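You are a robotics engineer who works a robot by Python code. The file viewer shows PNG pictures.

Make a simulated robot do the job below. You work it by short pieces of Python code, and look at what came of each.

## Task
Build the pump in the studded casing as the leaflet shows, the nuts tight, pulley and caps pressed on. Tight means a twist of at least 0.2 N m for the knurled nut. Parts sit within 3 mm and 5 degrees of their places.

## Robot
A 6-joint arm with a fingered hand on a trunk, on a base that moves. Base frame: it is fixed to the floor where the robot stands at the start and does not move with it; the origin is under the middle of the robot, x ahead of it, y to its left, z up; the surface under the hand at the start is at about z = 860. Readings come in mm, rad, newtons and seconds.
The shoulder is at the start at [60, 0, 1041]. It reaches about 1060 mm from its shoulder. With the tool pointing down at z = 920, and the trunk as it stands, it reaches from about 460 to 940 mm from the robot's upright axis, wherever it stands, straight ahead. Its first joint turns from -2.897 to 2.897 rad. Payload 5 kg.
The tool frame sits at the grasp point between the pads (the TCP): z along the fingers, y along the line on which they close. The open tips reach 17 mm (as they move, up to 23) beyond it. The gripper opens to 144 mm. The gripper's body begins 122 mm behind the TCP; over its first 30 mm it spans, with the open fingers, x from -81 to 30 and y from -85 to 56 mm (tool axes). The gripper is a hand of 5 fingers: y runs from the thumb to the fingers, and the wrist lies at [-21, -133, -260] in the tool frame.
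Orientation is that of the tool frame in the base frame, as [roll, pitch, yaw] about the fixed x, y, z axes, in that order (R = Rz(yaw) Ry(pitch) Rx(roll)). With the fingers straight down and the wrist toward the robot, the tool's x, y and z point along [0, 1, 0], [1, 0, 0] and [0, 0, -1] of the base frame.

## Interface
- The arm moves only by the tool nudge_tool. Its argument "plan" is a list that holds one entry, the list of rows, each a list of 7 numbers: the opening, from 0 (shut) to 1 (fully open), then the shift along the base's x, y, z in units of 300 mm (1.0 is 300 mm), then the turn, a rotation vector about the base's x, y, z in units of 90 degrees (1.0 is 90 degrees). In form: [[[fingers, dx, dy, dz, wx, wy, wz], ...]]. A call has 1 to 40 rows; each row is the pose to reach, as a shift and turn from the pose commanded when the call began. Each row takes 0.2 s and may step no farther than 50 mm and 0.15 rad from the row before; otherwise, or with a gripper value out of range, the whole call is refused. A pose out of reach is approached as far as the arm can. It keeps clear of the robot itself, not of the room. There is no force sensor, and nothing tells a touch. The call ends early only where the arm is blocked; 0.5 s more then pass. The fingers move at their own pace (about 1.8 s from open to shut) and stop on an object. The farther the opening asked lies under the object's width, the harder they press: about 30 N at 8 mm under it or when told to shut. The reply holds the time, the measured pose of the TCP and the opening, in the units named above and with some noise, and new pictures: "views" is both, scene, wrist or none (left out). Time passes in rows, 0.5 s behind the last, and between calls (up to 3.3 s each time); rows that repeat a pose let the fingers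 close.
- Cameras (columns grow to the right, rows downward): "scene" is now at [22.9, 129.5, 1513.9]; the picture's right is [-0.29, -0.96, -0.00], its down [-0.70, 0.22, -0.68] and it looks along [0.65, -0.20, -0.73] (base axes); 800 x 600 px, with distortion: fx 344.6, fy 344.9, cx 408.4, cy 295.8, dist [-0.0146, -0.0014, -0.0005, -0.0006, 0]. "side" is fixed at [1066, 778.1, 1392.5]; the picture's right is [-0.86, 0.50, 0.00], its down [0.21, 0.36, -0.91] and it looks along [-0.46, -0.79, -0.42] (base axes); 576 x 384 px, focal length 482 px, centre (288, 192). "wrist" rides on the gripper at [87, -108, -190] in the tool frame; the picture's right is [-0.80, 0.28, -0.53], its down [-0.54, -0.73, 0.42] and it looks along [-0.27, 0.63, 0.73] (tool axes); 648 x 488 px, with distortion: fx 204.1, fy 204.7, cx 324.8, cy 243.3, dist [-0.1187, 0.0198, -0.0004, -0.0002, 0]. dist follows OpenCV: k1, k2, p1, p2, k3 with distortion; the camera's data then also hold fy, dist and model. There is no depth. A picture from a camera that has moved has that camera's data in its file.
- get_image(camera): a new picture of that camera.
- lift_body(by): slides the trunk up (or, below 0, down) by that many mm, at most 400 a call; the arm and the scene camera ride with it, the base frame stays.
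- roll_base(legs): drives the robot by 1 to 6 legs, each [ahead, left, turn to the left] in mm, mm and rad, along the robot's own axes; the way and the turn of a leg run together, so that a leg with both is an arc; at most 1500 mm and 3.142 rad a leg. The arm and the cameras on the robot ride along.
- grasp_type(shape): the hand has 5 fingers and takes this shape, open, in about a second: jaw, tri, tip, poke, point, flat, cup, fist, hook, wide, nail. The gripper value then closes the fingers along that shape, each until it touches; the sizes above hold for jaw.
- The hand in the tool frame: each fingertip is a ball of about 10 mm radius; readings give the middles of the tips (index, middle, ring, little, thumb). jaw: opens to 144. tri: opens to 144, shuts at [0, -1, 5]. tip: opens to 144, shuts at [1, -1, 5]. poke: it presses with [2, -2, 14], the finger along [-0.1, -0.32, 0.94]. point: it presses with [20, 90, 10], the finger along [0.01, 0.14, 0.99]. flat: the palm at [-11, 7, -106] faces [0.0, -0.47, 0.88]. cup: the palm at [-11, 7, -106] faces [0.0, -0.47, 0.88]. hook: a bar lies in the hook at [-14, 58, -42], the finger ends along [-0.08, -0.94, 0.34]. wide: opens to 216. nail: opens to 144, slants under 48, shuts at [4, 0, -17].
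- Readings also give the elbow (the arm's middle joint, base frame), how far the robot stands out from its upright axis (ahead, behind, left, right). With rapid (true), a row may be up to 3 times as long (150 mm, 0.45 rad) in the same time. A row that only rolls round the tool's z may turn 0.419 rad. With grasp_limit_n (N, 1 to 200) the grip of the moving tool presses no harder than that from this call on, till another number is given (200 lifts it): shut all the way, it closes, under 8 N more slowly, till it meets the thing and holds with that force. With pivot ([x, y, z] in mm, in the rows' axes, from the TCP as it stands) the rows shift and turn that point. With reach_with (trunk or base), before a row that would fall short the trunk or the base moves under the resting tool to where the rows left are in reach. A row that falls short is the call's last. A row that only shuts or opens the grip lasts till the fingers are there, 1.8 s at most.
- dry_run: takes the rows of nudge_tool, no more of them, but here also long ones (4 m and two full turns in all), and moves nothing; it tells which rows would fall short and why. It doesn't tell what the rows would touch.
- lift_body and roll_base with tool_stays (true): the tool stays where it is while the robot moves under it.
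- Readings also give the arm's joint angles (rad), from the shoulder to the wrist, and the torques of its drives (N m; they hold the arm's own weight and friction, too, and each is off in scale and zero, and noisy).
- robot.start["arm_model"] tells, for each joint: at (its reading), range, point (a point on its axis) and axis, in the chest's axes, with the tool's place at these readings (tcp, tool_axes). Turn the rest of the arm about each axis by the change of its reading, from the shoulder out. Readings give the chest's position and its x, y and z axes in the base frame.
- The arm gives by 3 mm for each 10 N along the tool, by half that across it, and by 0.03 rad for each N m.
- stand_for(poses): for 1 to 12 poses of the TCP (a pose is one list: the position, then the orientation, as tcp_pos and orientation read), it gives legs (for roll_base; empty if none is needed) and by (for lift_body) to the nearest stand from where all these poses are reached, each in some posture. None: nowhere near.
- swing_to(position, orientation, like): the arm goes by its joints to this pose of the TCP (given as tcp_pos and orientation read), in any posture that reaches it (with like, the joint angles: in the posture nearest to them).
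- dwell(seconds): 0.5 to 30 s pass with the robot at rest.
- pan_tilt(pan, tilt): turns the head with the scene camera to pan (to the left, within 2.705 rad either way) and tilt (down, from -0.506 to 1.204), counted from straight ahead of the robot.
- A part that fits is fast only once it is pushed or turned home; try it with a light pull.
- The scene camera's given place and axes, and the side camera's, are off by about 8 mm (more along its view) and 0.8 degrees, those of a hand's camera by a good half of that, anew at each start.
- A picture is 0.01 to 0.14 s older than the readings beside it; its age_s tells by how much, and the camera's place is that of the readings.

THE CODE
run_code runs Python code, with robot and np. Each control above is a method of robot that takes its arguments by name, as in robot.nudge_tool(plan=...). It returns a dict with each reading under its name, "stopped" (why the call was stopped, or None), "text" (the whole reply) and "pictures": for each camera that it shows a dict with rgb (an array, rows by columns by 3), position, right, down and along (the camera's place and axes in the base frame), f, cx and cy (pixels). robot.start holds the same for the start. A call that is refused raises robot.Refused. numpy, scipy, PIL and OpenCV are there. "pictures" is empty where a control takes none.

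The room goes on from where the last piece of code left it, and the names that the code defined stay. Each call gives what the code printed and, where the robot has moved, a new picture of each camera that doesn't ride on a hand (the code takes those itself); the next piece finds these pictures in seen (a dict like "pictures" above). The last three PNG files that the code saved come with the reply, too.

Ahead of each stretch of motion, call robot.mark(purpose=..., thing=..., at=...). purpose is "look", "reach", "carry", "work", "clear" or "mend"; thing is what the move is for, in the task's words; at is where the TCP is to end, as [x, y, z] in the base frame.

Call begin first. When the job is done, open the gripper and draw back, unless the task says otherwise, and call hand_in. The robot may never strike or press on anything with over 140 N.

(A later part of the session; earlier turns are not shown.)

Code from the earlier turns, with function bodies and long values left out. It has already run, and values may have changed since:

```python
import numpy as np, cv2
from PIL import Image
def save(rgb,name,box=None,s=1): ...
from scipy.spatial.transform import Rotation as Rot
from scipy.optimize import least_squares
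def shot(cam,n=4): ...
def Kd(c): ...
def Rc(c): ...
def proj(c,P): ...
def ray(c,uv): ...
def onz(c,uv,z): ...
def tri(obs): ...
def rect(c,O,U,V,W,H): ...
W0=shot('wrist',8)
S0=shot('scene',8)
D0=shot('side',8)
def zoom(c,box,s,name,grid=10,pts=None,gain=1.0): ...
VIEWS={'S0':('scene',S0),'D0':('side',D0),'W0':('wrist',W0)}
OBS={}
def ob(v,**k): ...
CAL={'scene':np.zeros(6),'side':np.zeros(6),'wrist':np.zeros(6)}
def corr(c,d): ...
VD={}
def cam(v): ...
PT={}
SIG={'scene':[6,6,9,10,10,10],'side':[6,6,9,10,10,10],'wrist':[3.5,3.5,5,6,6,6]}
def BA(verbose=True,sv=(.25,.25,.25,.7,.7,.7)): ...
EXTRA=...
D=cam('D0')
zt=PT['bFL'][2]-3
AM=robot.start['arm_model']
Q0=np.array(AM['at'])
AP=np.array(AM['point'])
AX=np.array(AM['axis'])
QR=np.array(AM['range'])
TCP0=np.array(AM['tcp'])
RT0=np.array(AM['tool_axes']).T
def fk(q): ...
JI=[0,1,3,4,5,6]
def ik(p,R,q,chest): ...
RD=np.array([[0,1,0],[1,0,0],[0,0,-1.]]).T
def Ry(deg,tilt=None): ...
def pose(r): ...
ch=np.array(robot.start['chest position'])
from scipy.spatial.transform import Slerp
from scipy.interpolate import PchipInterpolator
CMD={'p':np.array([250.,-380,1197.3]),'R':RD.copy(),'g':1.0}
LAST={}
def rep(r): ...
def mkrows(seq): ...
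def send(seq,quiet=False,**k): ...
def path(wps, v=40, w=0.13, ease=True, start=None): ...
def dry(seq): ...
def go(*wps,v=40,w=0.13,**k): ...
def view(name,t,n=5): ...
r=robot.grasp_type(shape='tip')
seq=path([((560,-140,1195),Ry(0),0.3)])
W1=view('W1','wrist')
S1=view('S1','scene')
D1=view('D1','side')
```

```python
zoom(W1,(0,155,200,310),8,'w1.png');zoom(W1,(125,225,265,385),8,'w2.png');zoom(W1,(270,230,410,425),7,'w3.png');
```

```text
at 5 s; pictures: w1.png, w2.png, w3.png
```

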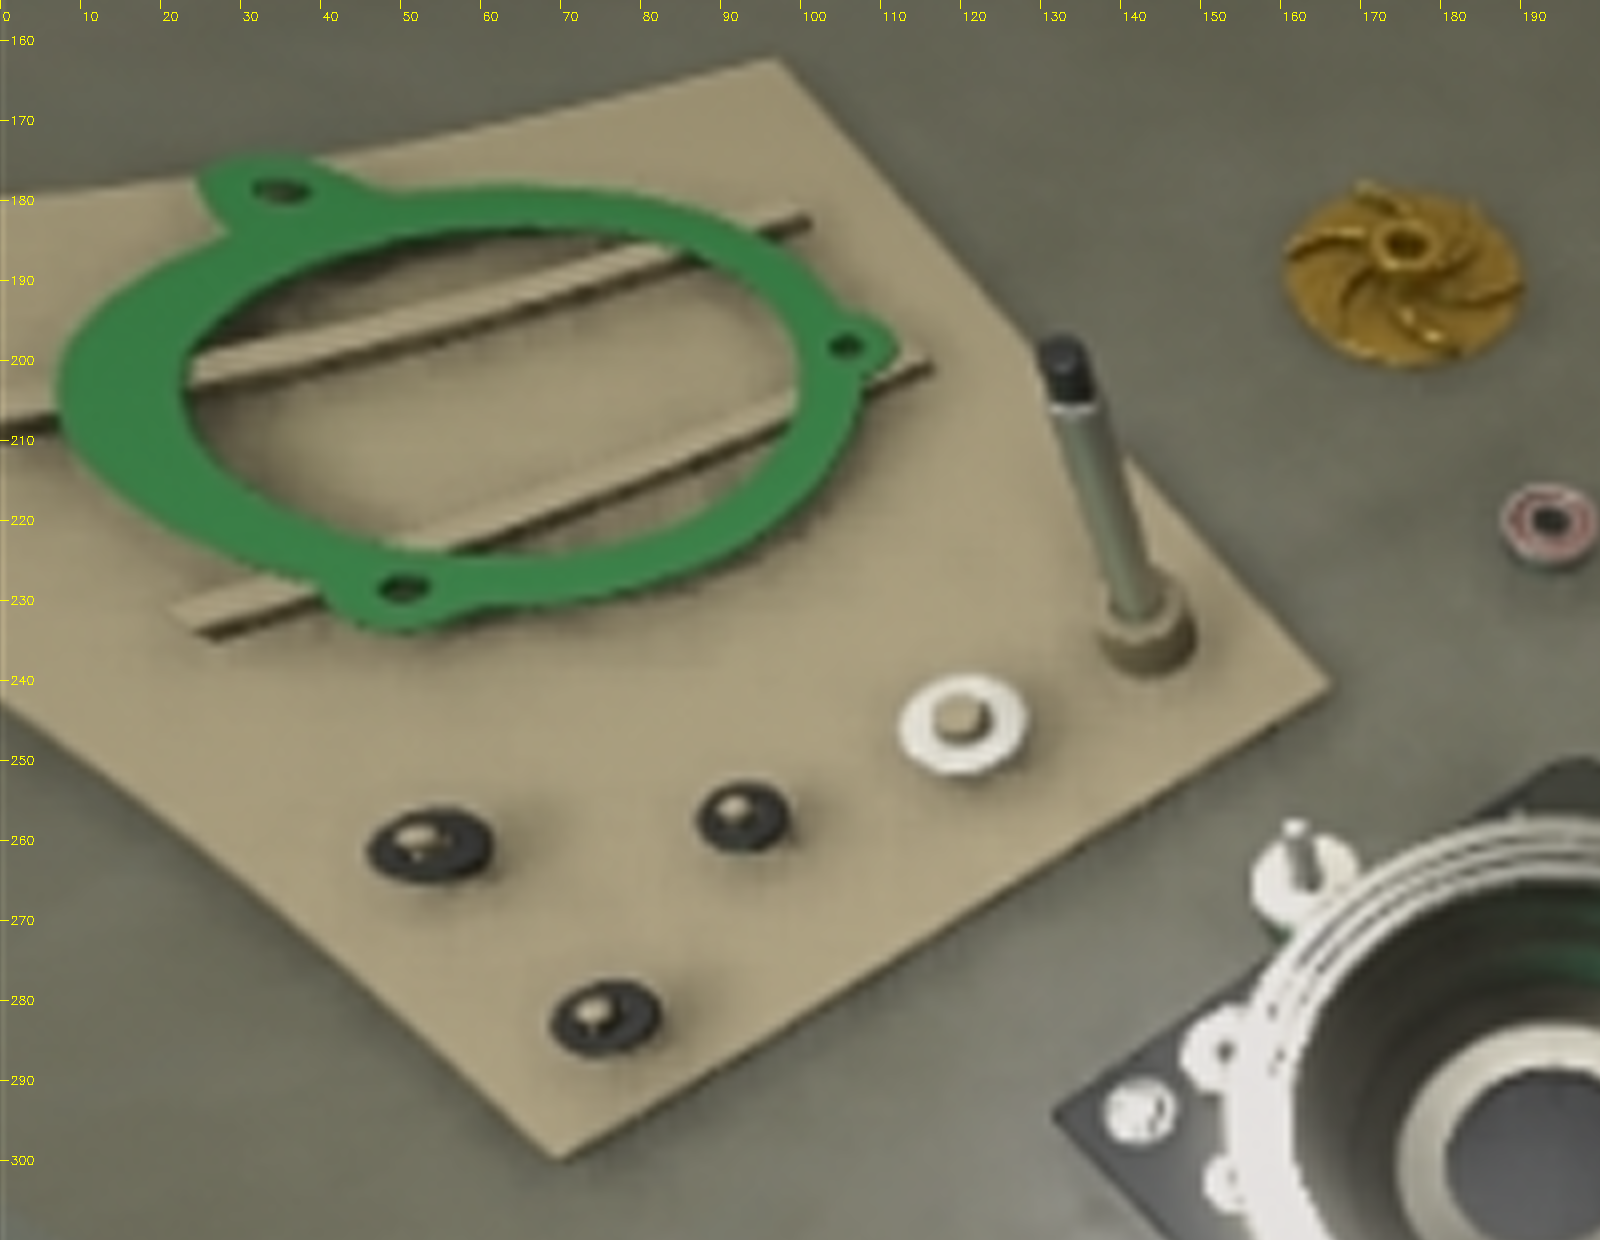

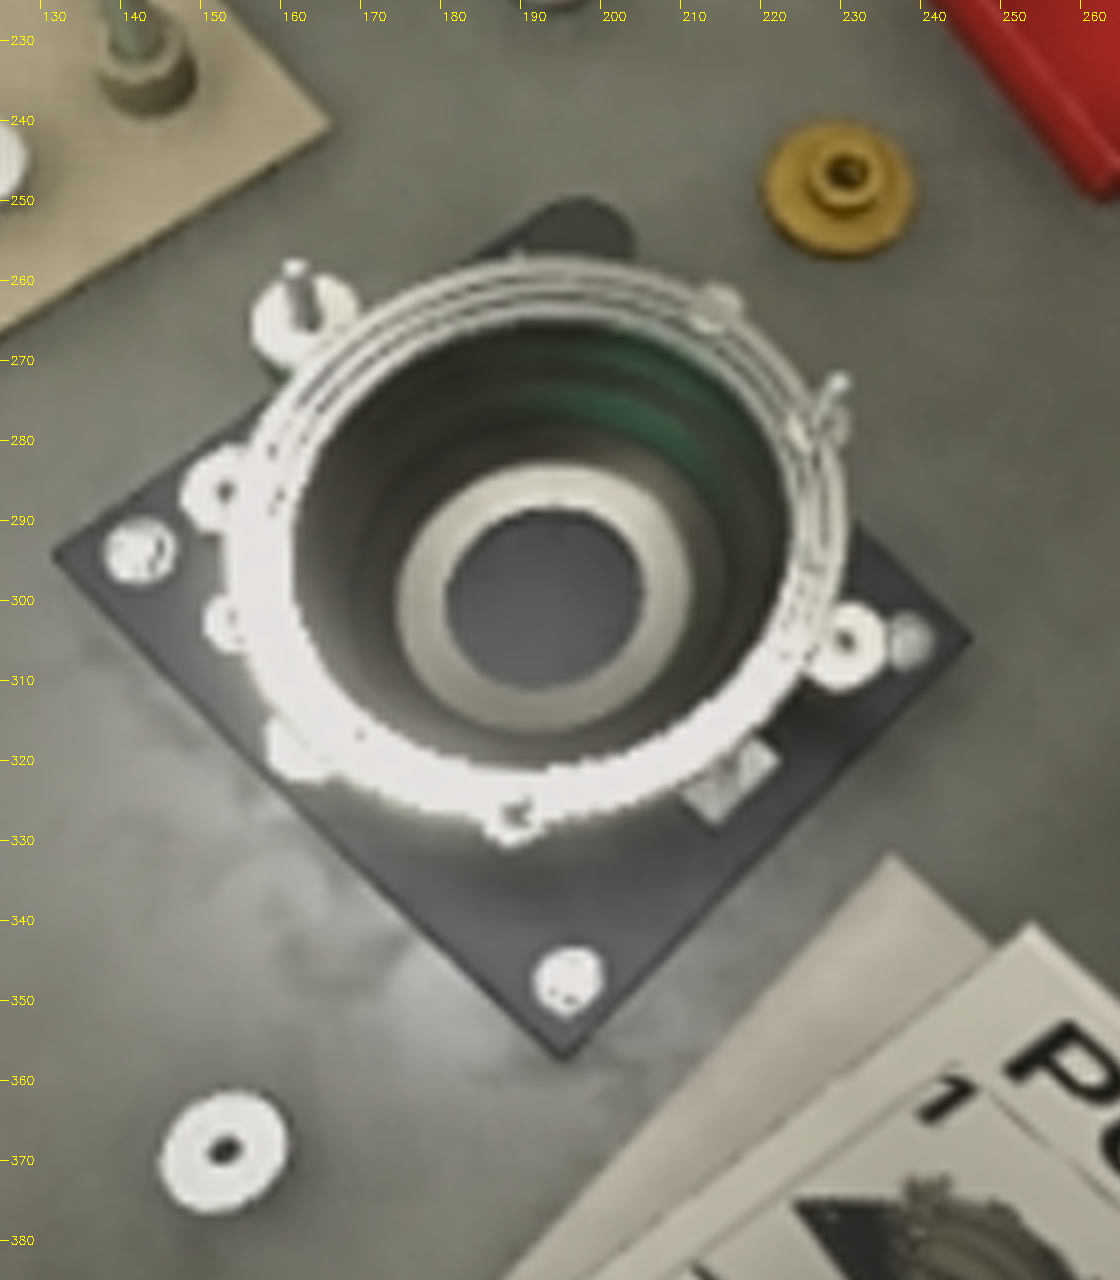

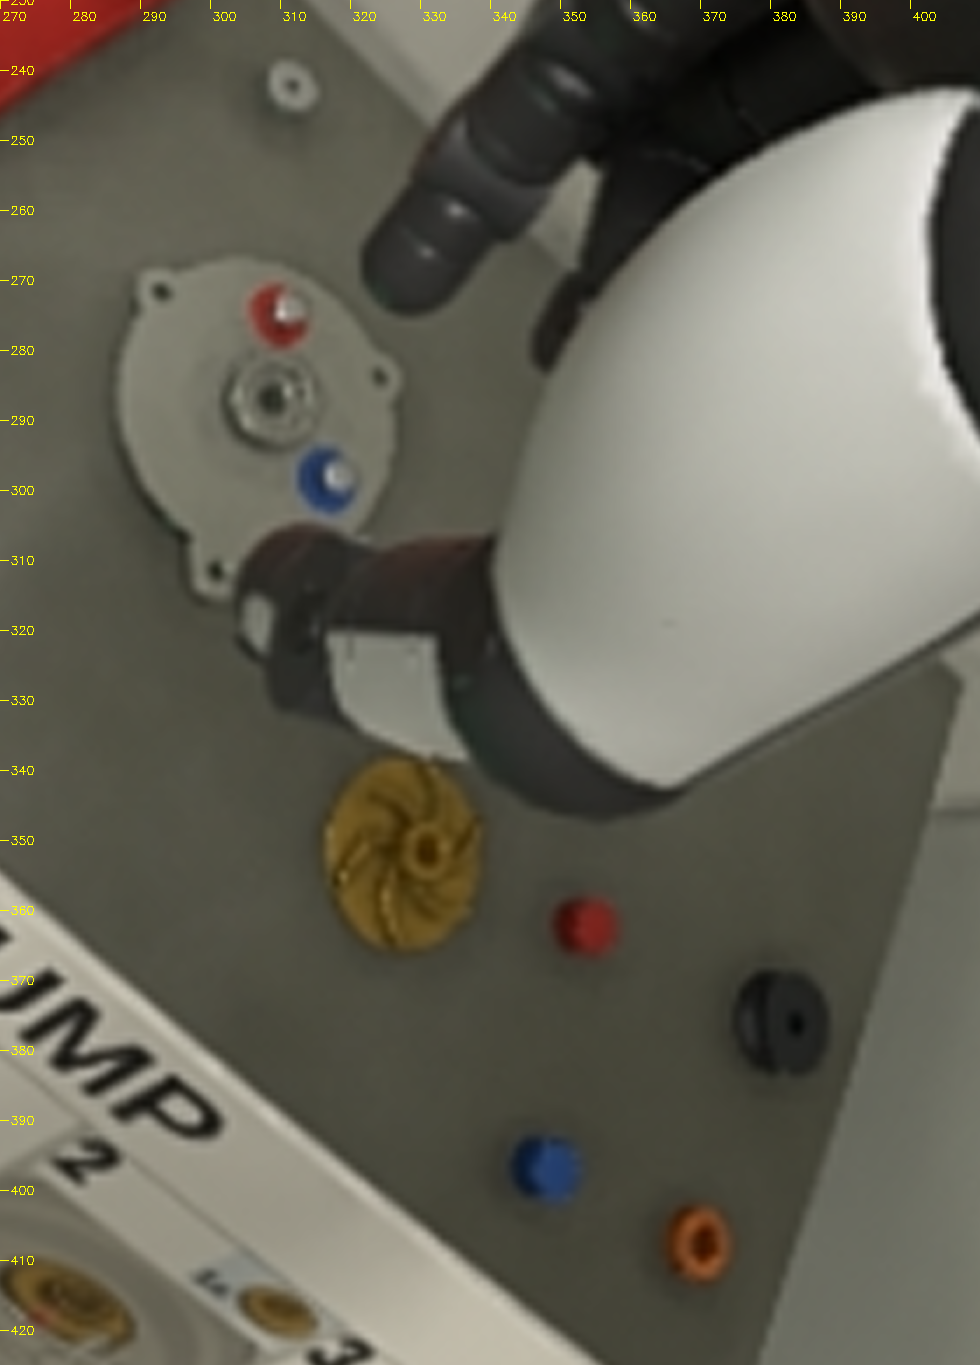

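```python
ob('W1',bBL=(97,162.2),bBR=(166.4,240.4),bFR=(69.5,300.2),g1=(35,178.7),g2=(105.7,198.2),g3=(50.5,228.4),shaft=(132.7,199),st1=(161.9,258.5),st2=(229.8,272.8),nut1=(153,368.7),nut2=(311.7,242.1),bear=(193.7,220),scFL=(142.4,293.8),scFR=(196,347.6),imp1=(175.7,185.5),lTL=(254,340.4),bush=(230.7,246.5),wpeg=(119.7,244.4),p1=(52,259.5),p2=(91.7,255.8),p3=(74.2,281.2),lug1=(153.1,286.3),lug2=(230.6,305.1),imp2=(331.1,351.6),pulley=(383.7,376.2),seal=(370.6,407.4),pFL=(131.4,294.3),pFR=(195.4,357.8),pBR=(246.7,304.8))
ob('S0',scFR=(429.4,330.2),wpeg=(315.3,322),p1=(291.7,356.8),p2=(308.2,339.6),p3=(317.6,356.2),lug2=(424.2,277.2))
ob('D0',bush=(247.8,247),imp2=(227.5,175.7),pulley=(200.7,154),seal=(232.3,153.2),wpeg=(357,270.6),p3=(398,257.2))
BA()
robot.mark(purpose='reach',thing='brass bush',at=[702,0,880])
go(((625,-90,1150),Ry(-8),None),((662,-45,1050),Ry(-22),None))
W2=view('W2','wrist');S2=view('S2','scene');D2=view('D2','side')
zoom(W2,(0,100,400,488),3.5,'w.png',grid=20);zoom(D2,(170,0,400,270),5,'d.png');
```

```text
scene [ 4.88  3.63  1.76 -1.41 -4.75  3.12] [3.21 3.12 3.96 2.45 2.79 1.97]
side [-2.96 -1.58  2.6  -0.48 10.77  3.44] [3.61 3.7  3.89 2.37 2.24 1.91]
wrist [-1.34 -2.02 -1.62  1.28 -1.16  6.13] [2.79 2.9  3.67 1.74 1.86 1.61]
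bBL [705.56 387.98 866.06] [3.3  3.25 3.52] 4 {}
bBR [632.67 129.64 866.12] [3.28 3.13 3.51] 3 {}
bFL [514.73 440.95 866.07] [3.29 3.27 3.51] 3 {}
bFR [441.17 182.62 866.07] [3.25 3.08 3.51] 4 {}
bear [712.41 115.19 872.78] [3.3  3.13 3.53] 4 {}
bush [700.96   0.55 878.56] [3.33 3.18 3.58] 2 {}
g1 [598.2  399.67 877.23] [3.27 3.24 3.5 ] 4 {}
g2 [637.16 291.63 877.21] [3.27 3.17 3.5 ] 4 {}
g3 [529.78 300.98 877.16] [3.25 3.14 3.5 ] 4 {}
imp1 [764.95 210.1  879.95] [3.32 3.19 3.53] 3 {}
imp2 [ 580.4  -366.07  879.21] [3.45 3.61 3.89] 2 {}
lTL [ 490.97 -107.93 1124.8 ] [3.21 2.98 3.36] 4 {}
lug2 [552.7  -72.04 964.97] [3.34 3.08 3.82] 2 {}
nut1 [402.14 -10.33 875.96] [3.27 3.06 3.52] 4 {}
nut2 [ 862.87 -193.78  875.95] [3.48 3.3  3.53] 4 {}
p1 [485.18 248.62 882.67] [3.26 3.16 3.66] 2 {}
p2 [521.15 210.08 881.91] [3.28 3.15 3.73] 2 {}
p3 [469.86 194.26 884.31] [3.25 3.09 3.53] 3 {}
pulley [ 577.08 -574.71  876.39] [3.59 4.31 4.15] 2 {}
scBR [581.18 -89.99 881.61] [3.36 3.22 3.52] 2 {}
scFL [506.95  87.39 881.64] [3.25 3.07 3.52] 4 {}
scFR [465.45 -57.99 881.51] [3.31 3.1  3.85] 2 {}
seal [ 483.85 -545.15  871.24] [3.57 4.32 4.24] 2 {}
shaft [ 615.38  175.15 1005.39] [3.22 3.05 3.4 ] 4 {}
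st1 [556.63  69.15 997.69] [3.22 3.02 3.4 ] 4 {}
st2 [595.71 -38.4  997.66] [3.25 3.05 3.41] 3 {}
st3 [489.27 -29.08 997.73] [3.27 3.03 3.4 ] 3 {}
wpeg [566.52 188.69 883.44] [3.25 3.1  3.52] 3 {}
t 6.7 stop None tcp [ 663.8  -45.  1050.2] err [1.8 0.  0.2] rot err(deg) [-0.02  0.11 -0.16] gap 42.2
  tips [[0.0, 30.9, 6.6], [-13.1, -5.1, -68.0], [-35.7, -9.7, -79.8], [-50.5, -12.0, -87.6], [0.0, -32.5, 3.7]]
  q [0.033, 0.079, 0.0, 1.78, -0.545, 0.81, 0.335] tau [-0.43, -20.19, -0.09, -17.74, -0.72, -1.93, 0.03] chest [0.3, 1.3, 1040.5]
at 7 s; pictures: scene, side, w.png, d.png
```

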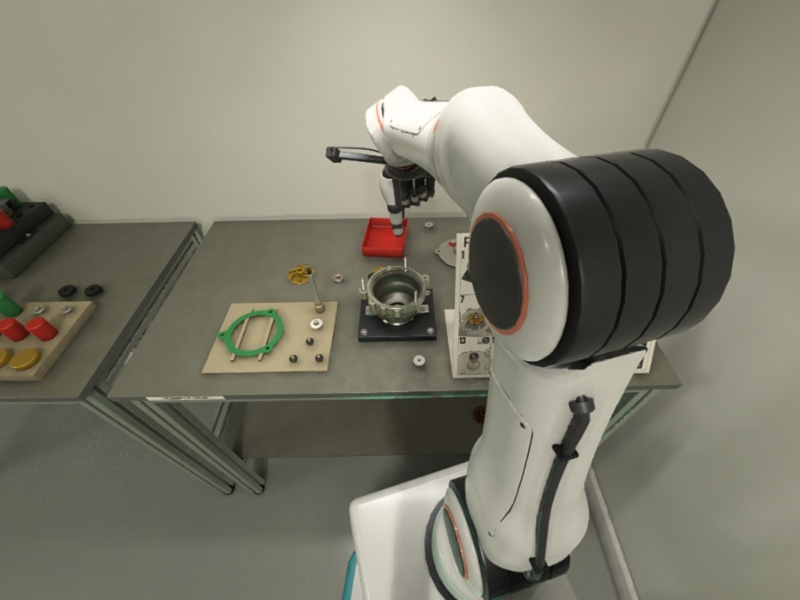

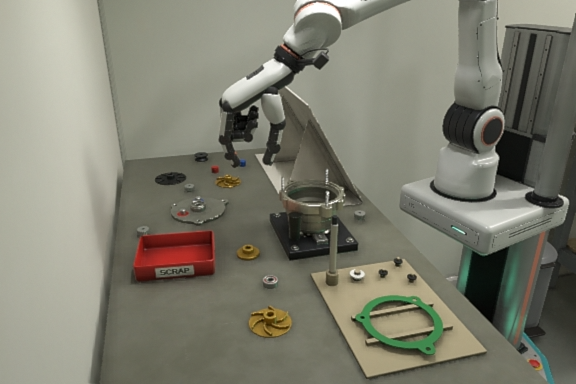

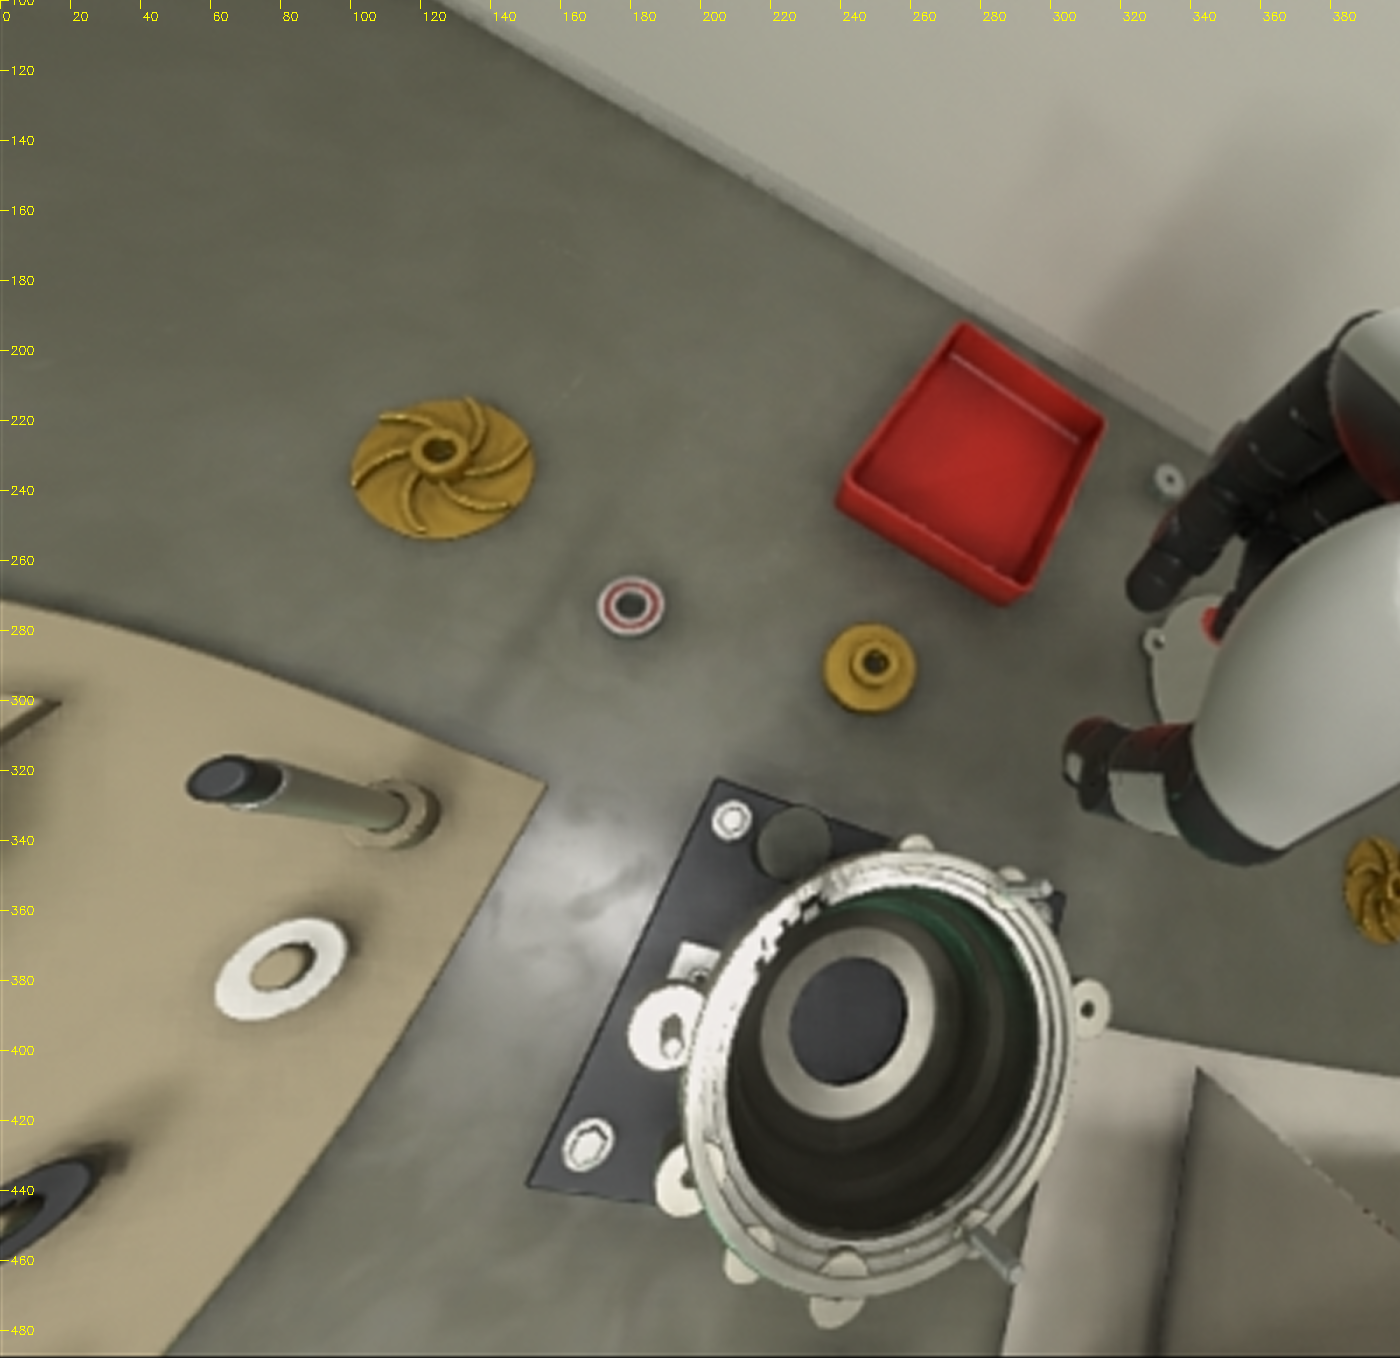

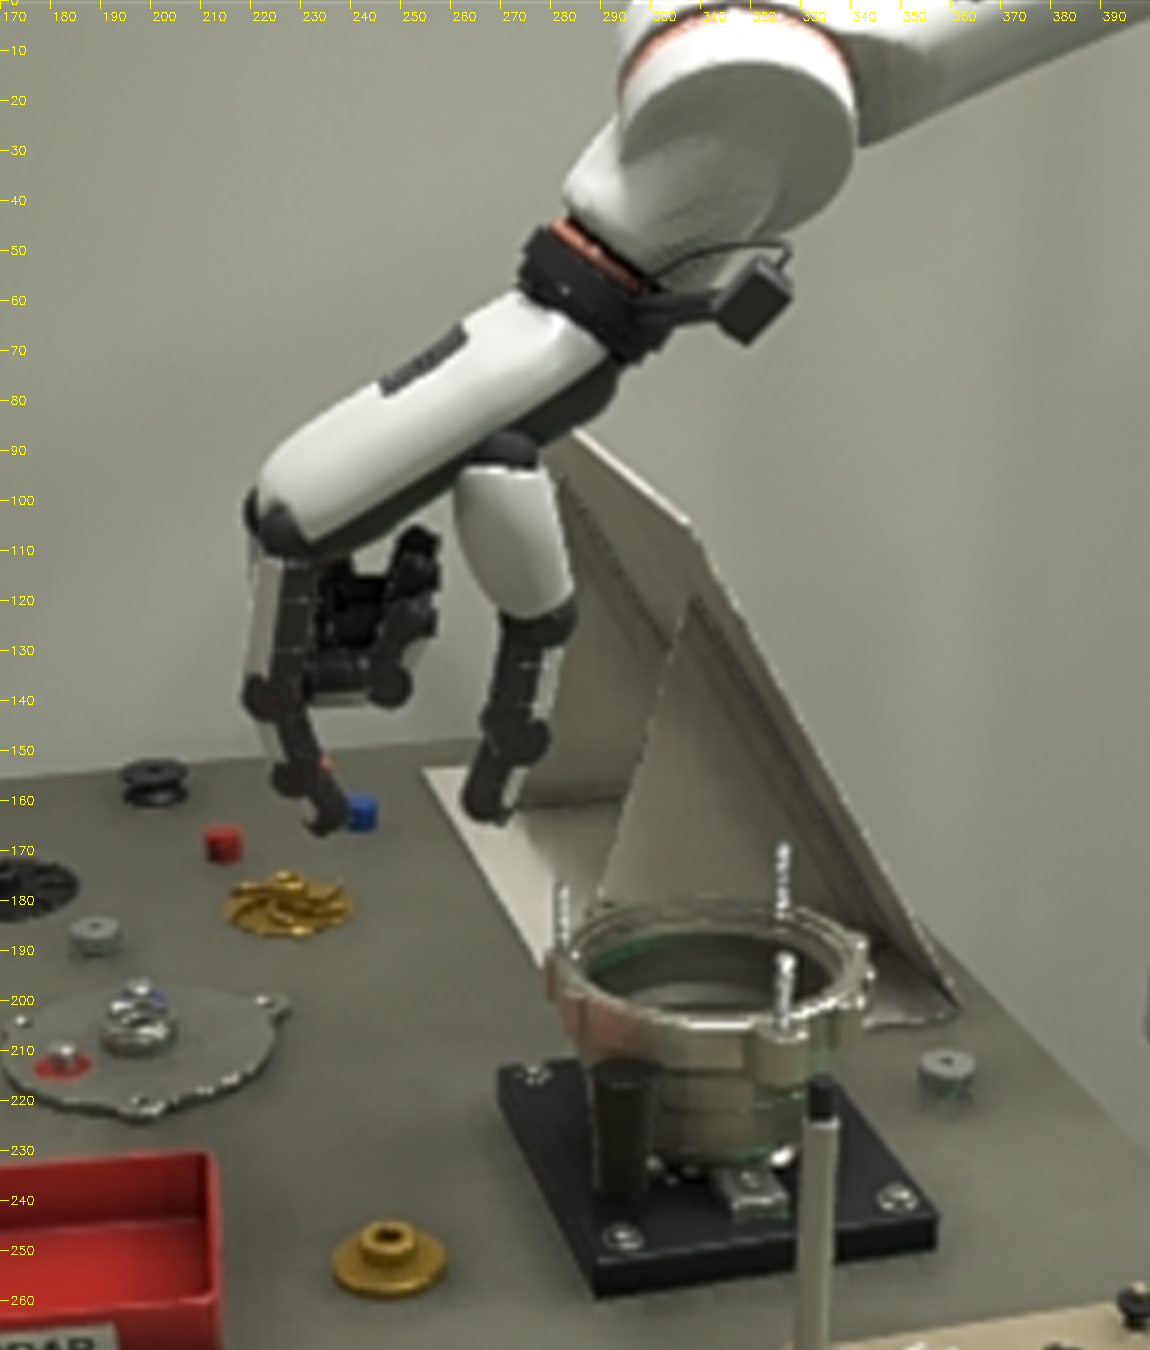

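```python
zoom(W2,(140,310,330,488),8,'w1.png');zoom(W2,(40,200,280,400),6,'w2.png');
```

```text
at 7 s; pictures: w1.png, w2.png
```

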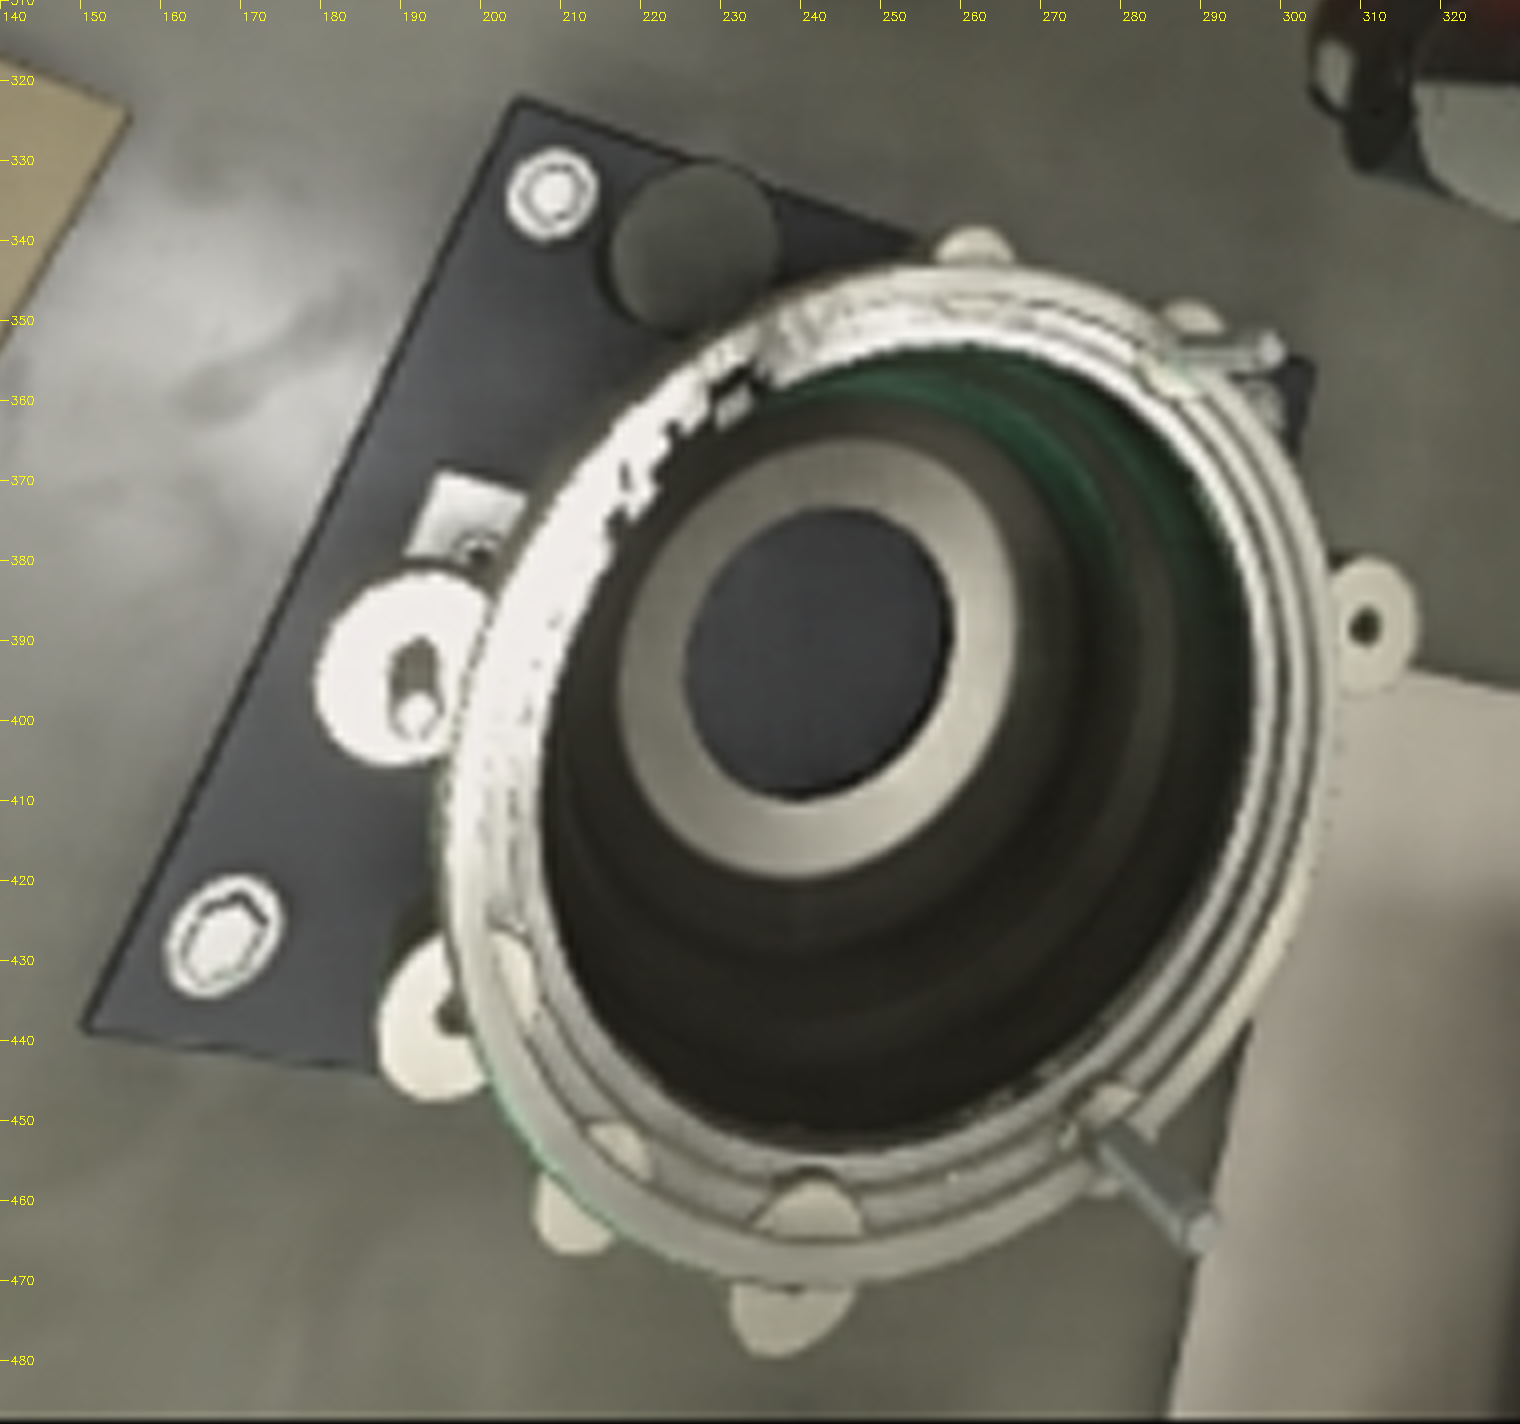

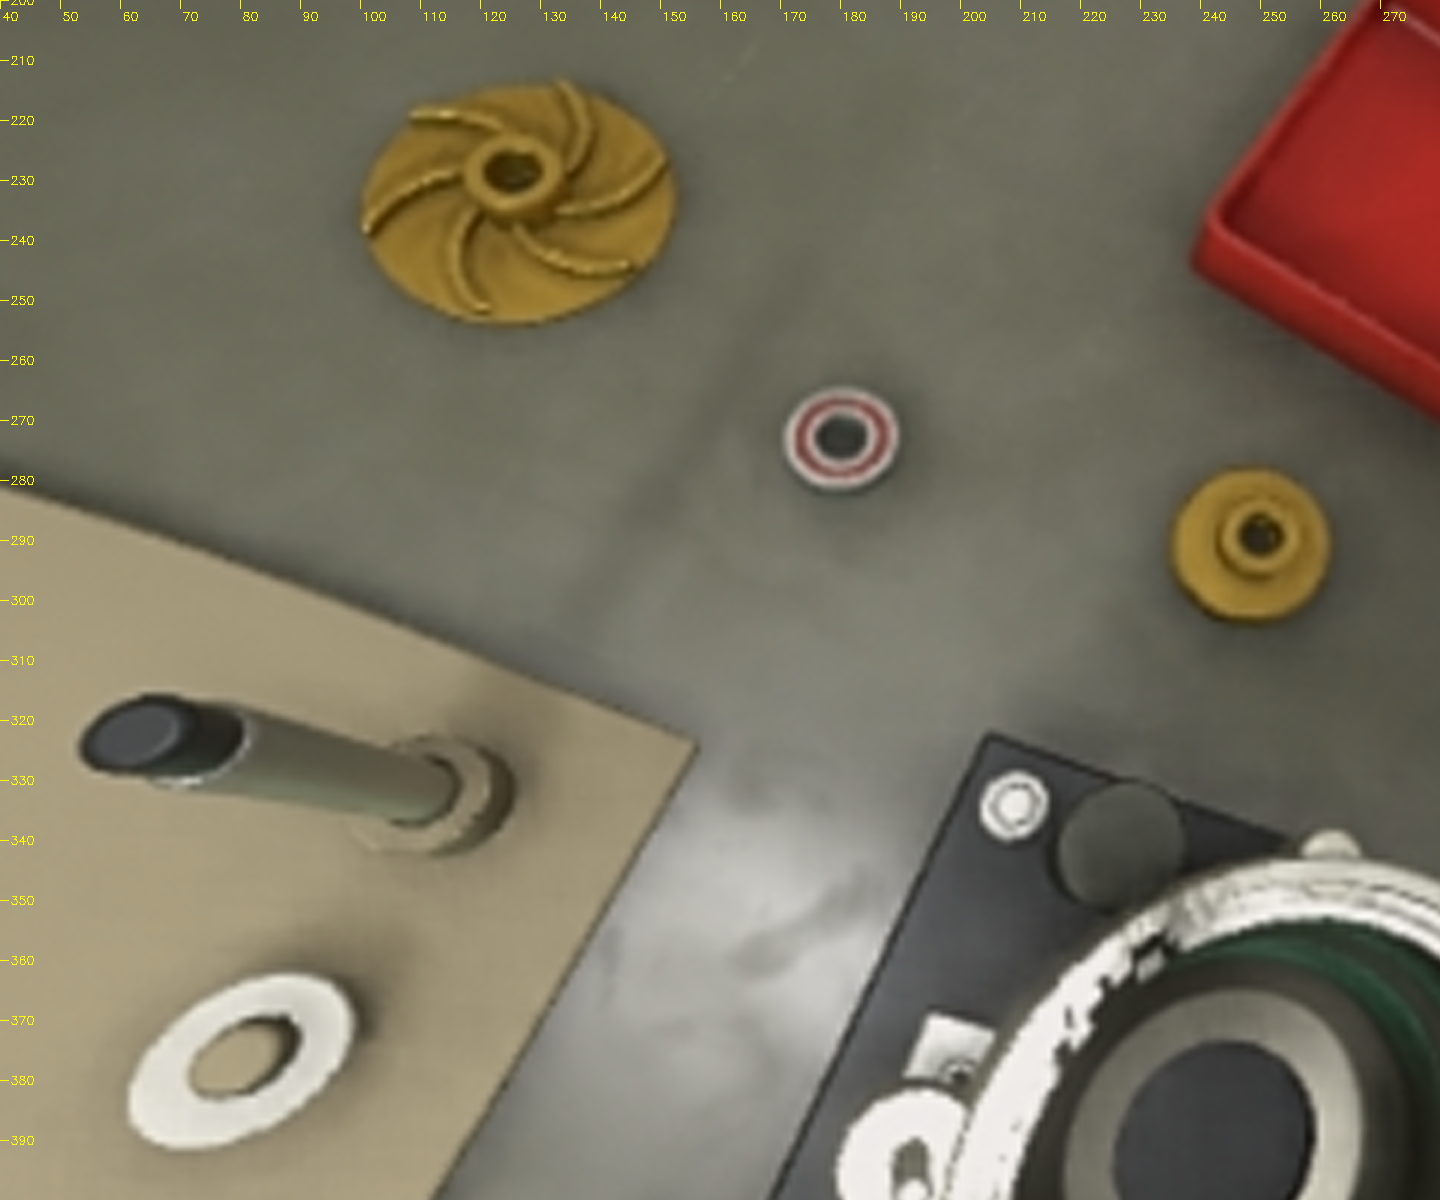

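```python
ob('W2',bBR=(156.5,324.2),shaft=(63.7,322.1),wpeg=(79.3,376.3),imp1=(125.4,228.6),bear=(180.1,272.8),bush=(250.1,289.3),scBL=(209,334.3),scFL=(168,427),st1=(192,399.3),st2=(298.7,353.7),st3=(289.5,464),lug2=(310.6,388.4),pFL=(150,439.2),pBL=(204.6,321.7),nut2=(334,236.8))
ob('D0',scBL=(294.3,247.5),pFL=(357.3,242.5),pBL=(288.8,252.5),pBR=(269.3,213.2))
ob('S0',pFL=(357.4,336.5),pFR=(435.5,335.3),pBR=(431.6,288.7))
EXTRA.append(lambda P:[(P[a][2]-P['pFL'][2])/.2 for a in ['pBL','pBR','pFR']]+[(P[a][2]-P['scFL'][2])/.2 for a in ['scBL','scFR']])
BA()
from scipy.ndimage import map_coordinates
def circ(c,r,a=None,n=None):
    a=np.linspace(0,2*np.pi,90,endpoint=False) if a is None else a
    e1=np.array([1.,0,0]);e2=np.array([0,1.,0])
    if n is not None:
        n=np.array(n)/np.linalg.norm(n);e1=e1-n*(e1@n);e1/=np.linalg.norm(e1);e2=np.cross(n,e1)
    return np.array(c)+r*(np.cos(a)[:,None]*e1+np.sin(a)[:,None]*e2)
CH={'g':lambda x:x.mean(-1),'y':lambda x:x[...,0]-x[...,2],'gr':lambda x:x[...,1]-x[...,0],'r':lambda x:x[...,0]-x[...,1],'b':lambda x:x[...,2]-x[...,0]}
def edges(c,C,r,sign,chn='g',rng=2.5,a=None,thr=3,n=None):
    # sign +1: the channel rises outward
    a=np.linspace(0,2*np.pi,90,endpoint=False) if a is None else np.radians(np.arange(a[0],a[1],4.)) if len(a)==2 else a
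    im=CH[chn](c['rgb'].astype(float))
    p=proj(c,circ(C,r,a,n));t=proj(c,circ(C,r,a+.01,n))-p;t/=np.linalg.norm(t,axis=1)[:,None]
    N=np.c_[t[:,1],-t[:,0]];o=proj(c,circ(C,r+.5,a,n))-p;N*=np.sign((N*o).sum(1))[:,None]
    s=np.arange(-rng-.6,rng+.61,.1);q=p[:,None]+s[None,:,None]*N[:,None]
    v=map_coordinates(im,[q[...,1],q[...,0]],order=3,mode='nearest');g=v[:,12:]-v[:,:-12];g=g*sign if sign else np.abs(g)
    k=g.argmax(1);ok=(g.max(1)>thr)&(k>0)&(k<g.shape[1]-1)
    return a[ok],(p+s[6:-6][k][:,None]*N)[ok],N[ok]
def fitc(specs,C,r,free='xyzr',rng=3,it=3,out=False):
    # specs: (camera, sign, channel, angle range)
    x=np.r_[C,r].astype(float);fi=['xyzr'.index(k) for k in free]
    for i in range(it):
        E=[(s[0],)+edges(s[0],x[:3],x[3],s[1],s[2],rng if i==0 else min(rng,1.5),s[3] if len(s)>3 else None) for s in specs]
        def f(y):
            z=x.copy();z[fi]=y
            return np.concatenate([((proj(c,circ(z[:3],z[3],a))-p)*N).sum(1) for c,a,p,N in E if len(a)])
        s=least_squares(f,x[fi],loss='cauchy',f_scale=.3);x[fi]=s.x
    print('circle',x,'n',[len(e[1]) for e in E],'res',round(float(np.median(np.abs(s.fun))),2))
    return x
W1,W2,S0c,D0c=cam('W1'),cam('W2'),cam('S0'),cam('D0')
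for a,b in [((193,299.7),(242.3,391.7)),((193,299.7),(242,392.3)),((192.8,293),(252,403.5))]: print(tri([(W1,a),(W2,b)]))
```

```text
scene [ 3.66  3.35  1.74 -1.09 -5.03  2.53] [2.51 2.87 3.4  2.33 2.42 1.83]
side [-4.06 -0.49 -0.61 -0.48 11.1   3.51] [2.6  3.39 3.22 2.16 2.08 1.76]
wrist [-1.62 -3.5  -0.46  1.81 -1.94  5.41] [2.11 1.98 2.82 1.39 1.63 1.44]
bBL [707.21 389.73 865.3 ] [1.96 2.25 3.26] 4 {}
bBR [634.1  130.72 865.37] [1.75 1.85 3.26] 4 {}
bFL [516.06 442.72 865.31] [2.13 2.39 3.26] 3 {}
bFR [442.53 183.92 865.32] [1.95 2.   3.26] 4 {}
bear [714.28 116.51 872.2 ] [1.7  1.81 3.3 ] 5 {}
bush [702.66   1.64 878.01] [1.64 1.71 3.35] 3 {}
g1 [599.65 401.39 876.49] [2.02 2.29 3.25] 4 {}
g2 [638.7  293.19 876.48] [1.9  2.1  3.25] 4 {}
g3 [531.17 302.5  876.42] [1.97 2.14 3.25] 4 {}
imp1 [766.82 211.3  879.2 ] [1.75 1.94 3.28] 4 {}
imp2 [ 582.16 -364.7   879.03] [1.72 2.   3.65] 2 {}
lTL [ 492.54 -106.95 1124.59] [1.7  1.62 3.24] 4 {}
lug2 [553.59 -70.71 965.47] [1.65 1.66 3.33] 3 {}
nut1 [403.57  -9.28 875.49] [1.86 1.82 3.31] 4 {}
nut2 [ 865.04 -192.44  875.49] [1.59 1.58 3.31] 5 {}
p1 [486.59 250.03 881.87] [1.99 2.15 3.44] 2 {}
p2 [522.63 211.44 881.15] [1.97 2.08 3.51] 2 {}
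p3 [471.22 195.58 883.6 ] [1.95 2.01 3.29] 3 {}
pBL [642.3   65.45 879.66] [1.7  1.79 3.28] 2 {}
pBR [ 592.43 -106.72  879.63] [1.72 1.69 3.28] 3 {}
pFL [498.63 104.97 879.66] [1.83 1.86 3.27] 4 {}
pFR [450.09 -65.99 879.66] [1.83 1.78 3.28] 2 {}
pulley [ 578.97 -572.91  876.42] [1.77 2.68 3.88] 2 {}
scBL [624.23  56.35 880.97] [1.71 1.79 3.27] 2 {}
scBR [582.73 -89.03 880.95] [1.8  1.81 3.27] 2 {}
scFL [508.64  88.78 880.97] [1.81 1.83 3.27] 5 {}
scFR [467.02 -57.01 880.96] [1.82 1.77 3.27] 2 {}
seal [ 485.78 -543.33  871.33] [1.8  2.74 3.96] 2 {}
shaft [ 616.74  176.18 1004.87] [1.74 1.89 3.22] 5 {}
st1 [557.91  70.1  997.48] [1.72 1.76 3.21] 5 {}
st2 [597.34 -37.61 997.46] [1.63 1.64 3.21] 4 {}
st3 [490.08 -27.56 997.51] [1.73 1.71 3.21] 4 {'S0': 0.7}
wpeg [568.63 190.25 882.65] [1.82 1.95 3.28] 4 {}
(array([545.36,   0.01, 886.05]), [array([-0.,  0.]), array([ 0.1, -0. ])])
(array([544.96,   0.23, 886.69]), [array([-0.2,  0.1]), array([ 0.3, -0.3])])
(array([542.57,   1.3 , 952.84]), [array([-0.8,  0.2]), array([ 0.9, -1. ])])
at 7 s; pictures: none, as the robot has not moved
```

```python
hole=fitc([(W1,1,'g'),(W2,1,'g')],(545,0,886),22)
floor=fitc([(W1,-1,'g'),(W2,-1,'g')],(545,0,888),32,rng=4)
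rimi=fitc([(W1,1,'g'),(W2,1,'g'),(S0c,1,'g')],(545,0,960),48,rng=4)
rimo=fitc([(W1,-1,'g'),(W2,-1,'g')],(545,0,968),60,rng=3)
fl=fitc([(W1,-1,'y'),(W2,-1,'y'),(D0c,-1,'y')],(702.6,1.6,865),21)
hub=fitc([(W2,1,'g'),(W1,1,'g'),(D0c,1,'g')],(702.6,1.6,878),5.5,rng=2)
im1=fitc([(W1,-1,'y'),(W2,-1,'y'),(D0c,-1,'y')],(766.8,211.3,864),36)
im2=fitc([(W1,-1,'y'),(D0c,-1,'y')],(582,-364.7,864),36)
def pc(c,*xs): return np.concatenate([proj(c,circ(x[:3],x[3],np.linspace(0,6.283,48))) for x in xs])
a=zoom(W2,(190,270,320,480),5,None,pts=pc(W2,hole,floor,rimi,rimo,fl,hub),gain=1.8)
b=zoom(S0c,(355,255,435,330),14,None,pts=pc(S0c,hole,floor,rimi,rimo),gain=1.3)
Image.fromarray(np.hstack([a,b])).save('a.png')
zoom(D0c,(225,160,365,265),10,'b.png',pts=pc(D0c,hole,floor,rimi,rimo,fl,hub,np.r_[hub[:3],10]),gain=1.3);
```

```text
circle [545.93  -0.43 886.98  24.37] n [90, 90] res 0.1
circle [546.14  -0.51 889.92  35.56] n [90, 90] res 0.09
circle [545.59  -0.73 959.42  53.08] n [90, 87, 83] res 0.2
circle [545.64  -0.68 964.38  59.54] n [49, 79] res 0.12
circle [703.54   1.33 865.31  23.49] n [90, 90, 84] res 0.19
circle [703.09   1.4  877.56   6.49] n [90, 90, 90] res 0.1
circle [767.28 211.54 862.4   35.93] n [90, 88, 86] res 0.2
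circle [ 582.49 -365.    861.66   35.91] n [90, 77] res 0.12
at 7 s; pictures: a.png, b.png
```

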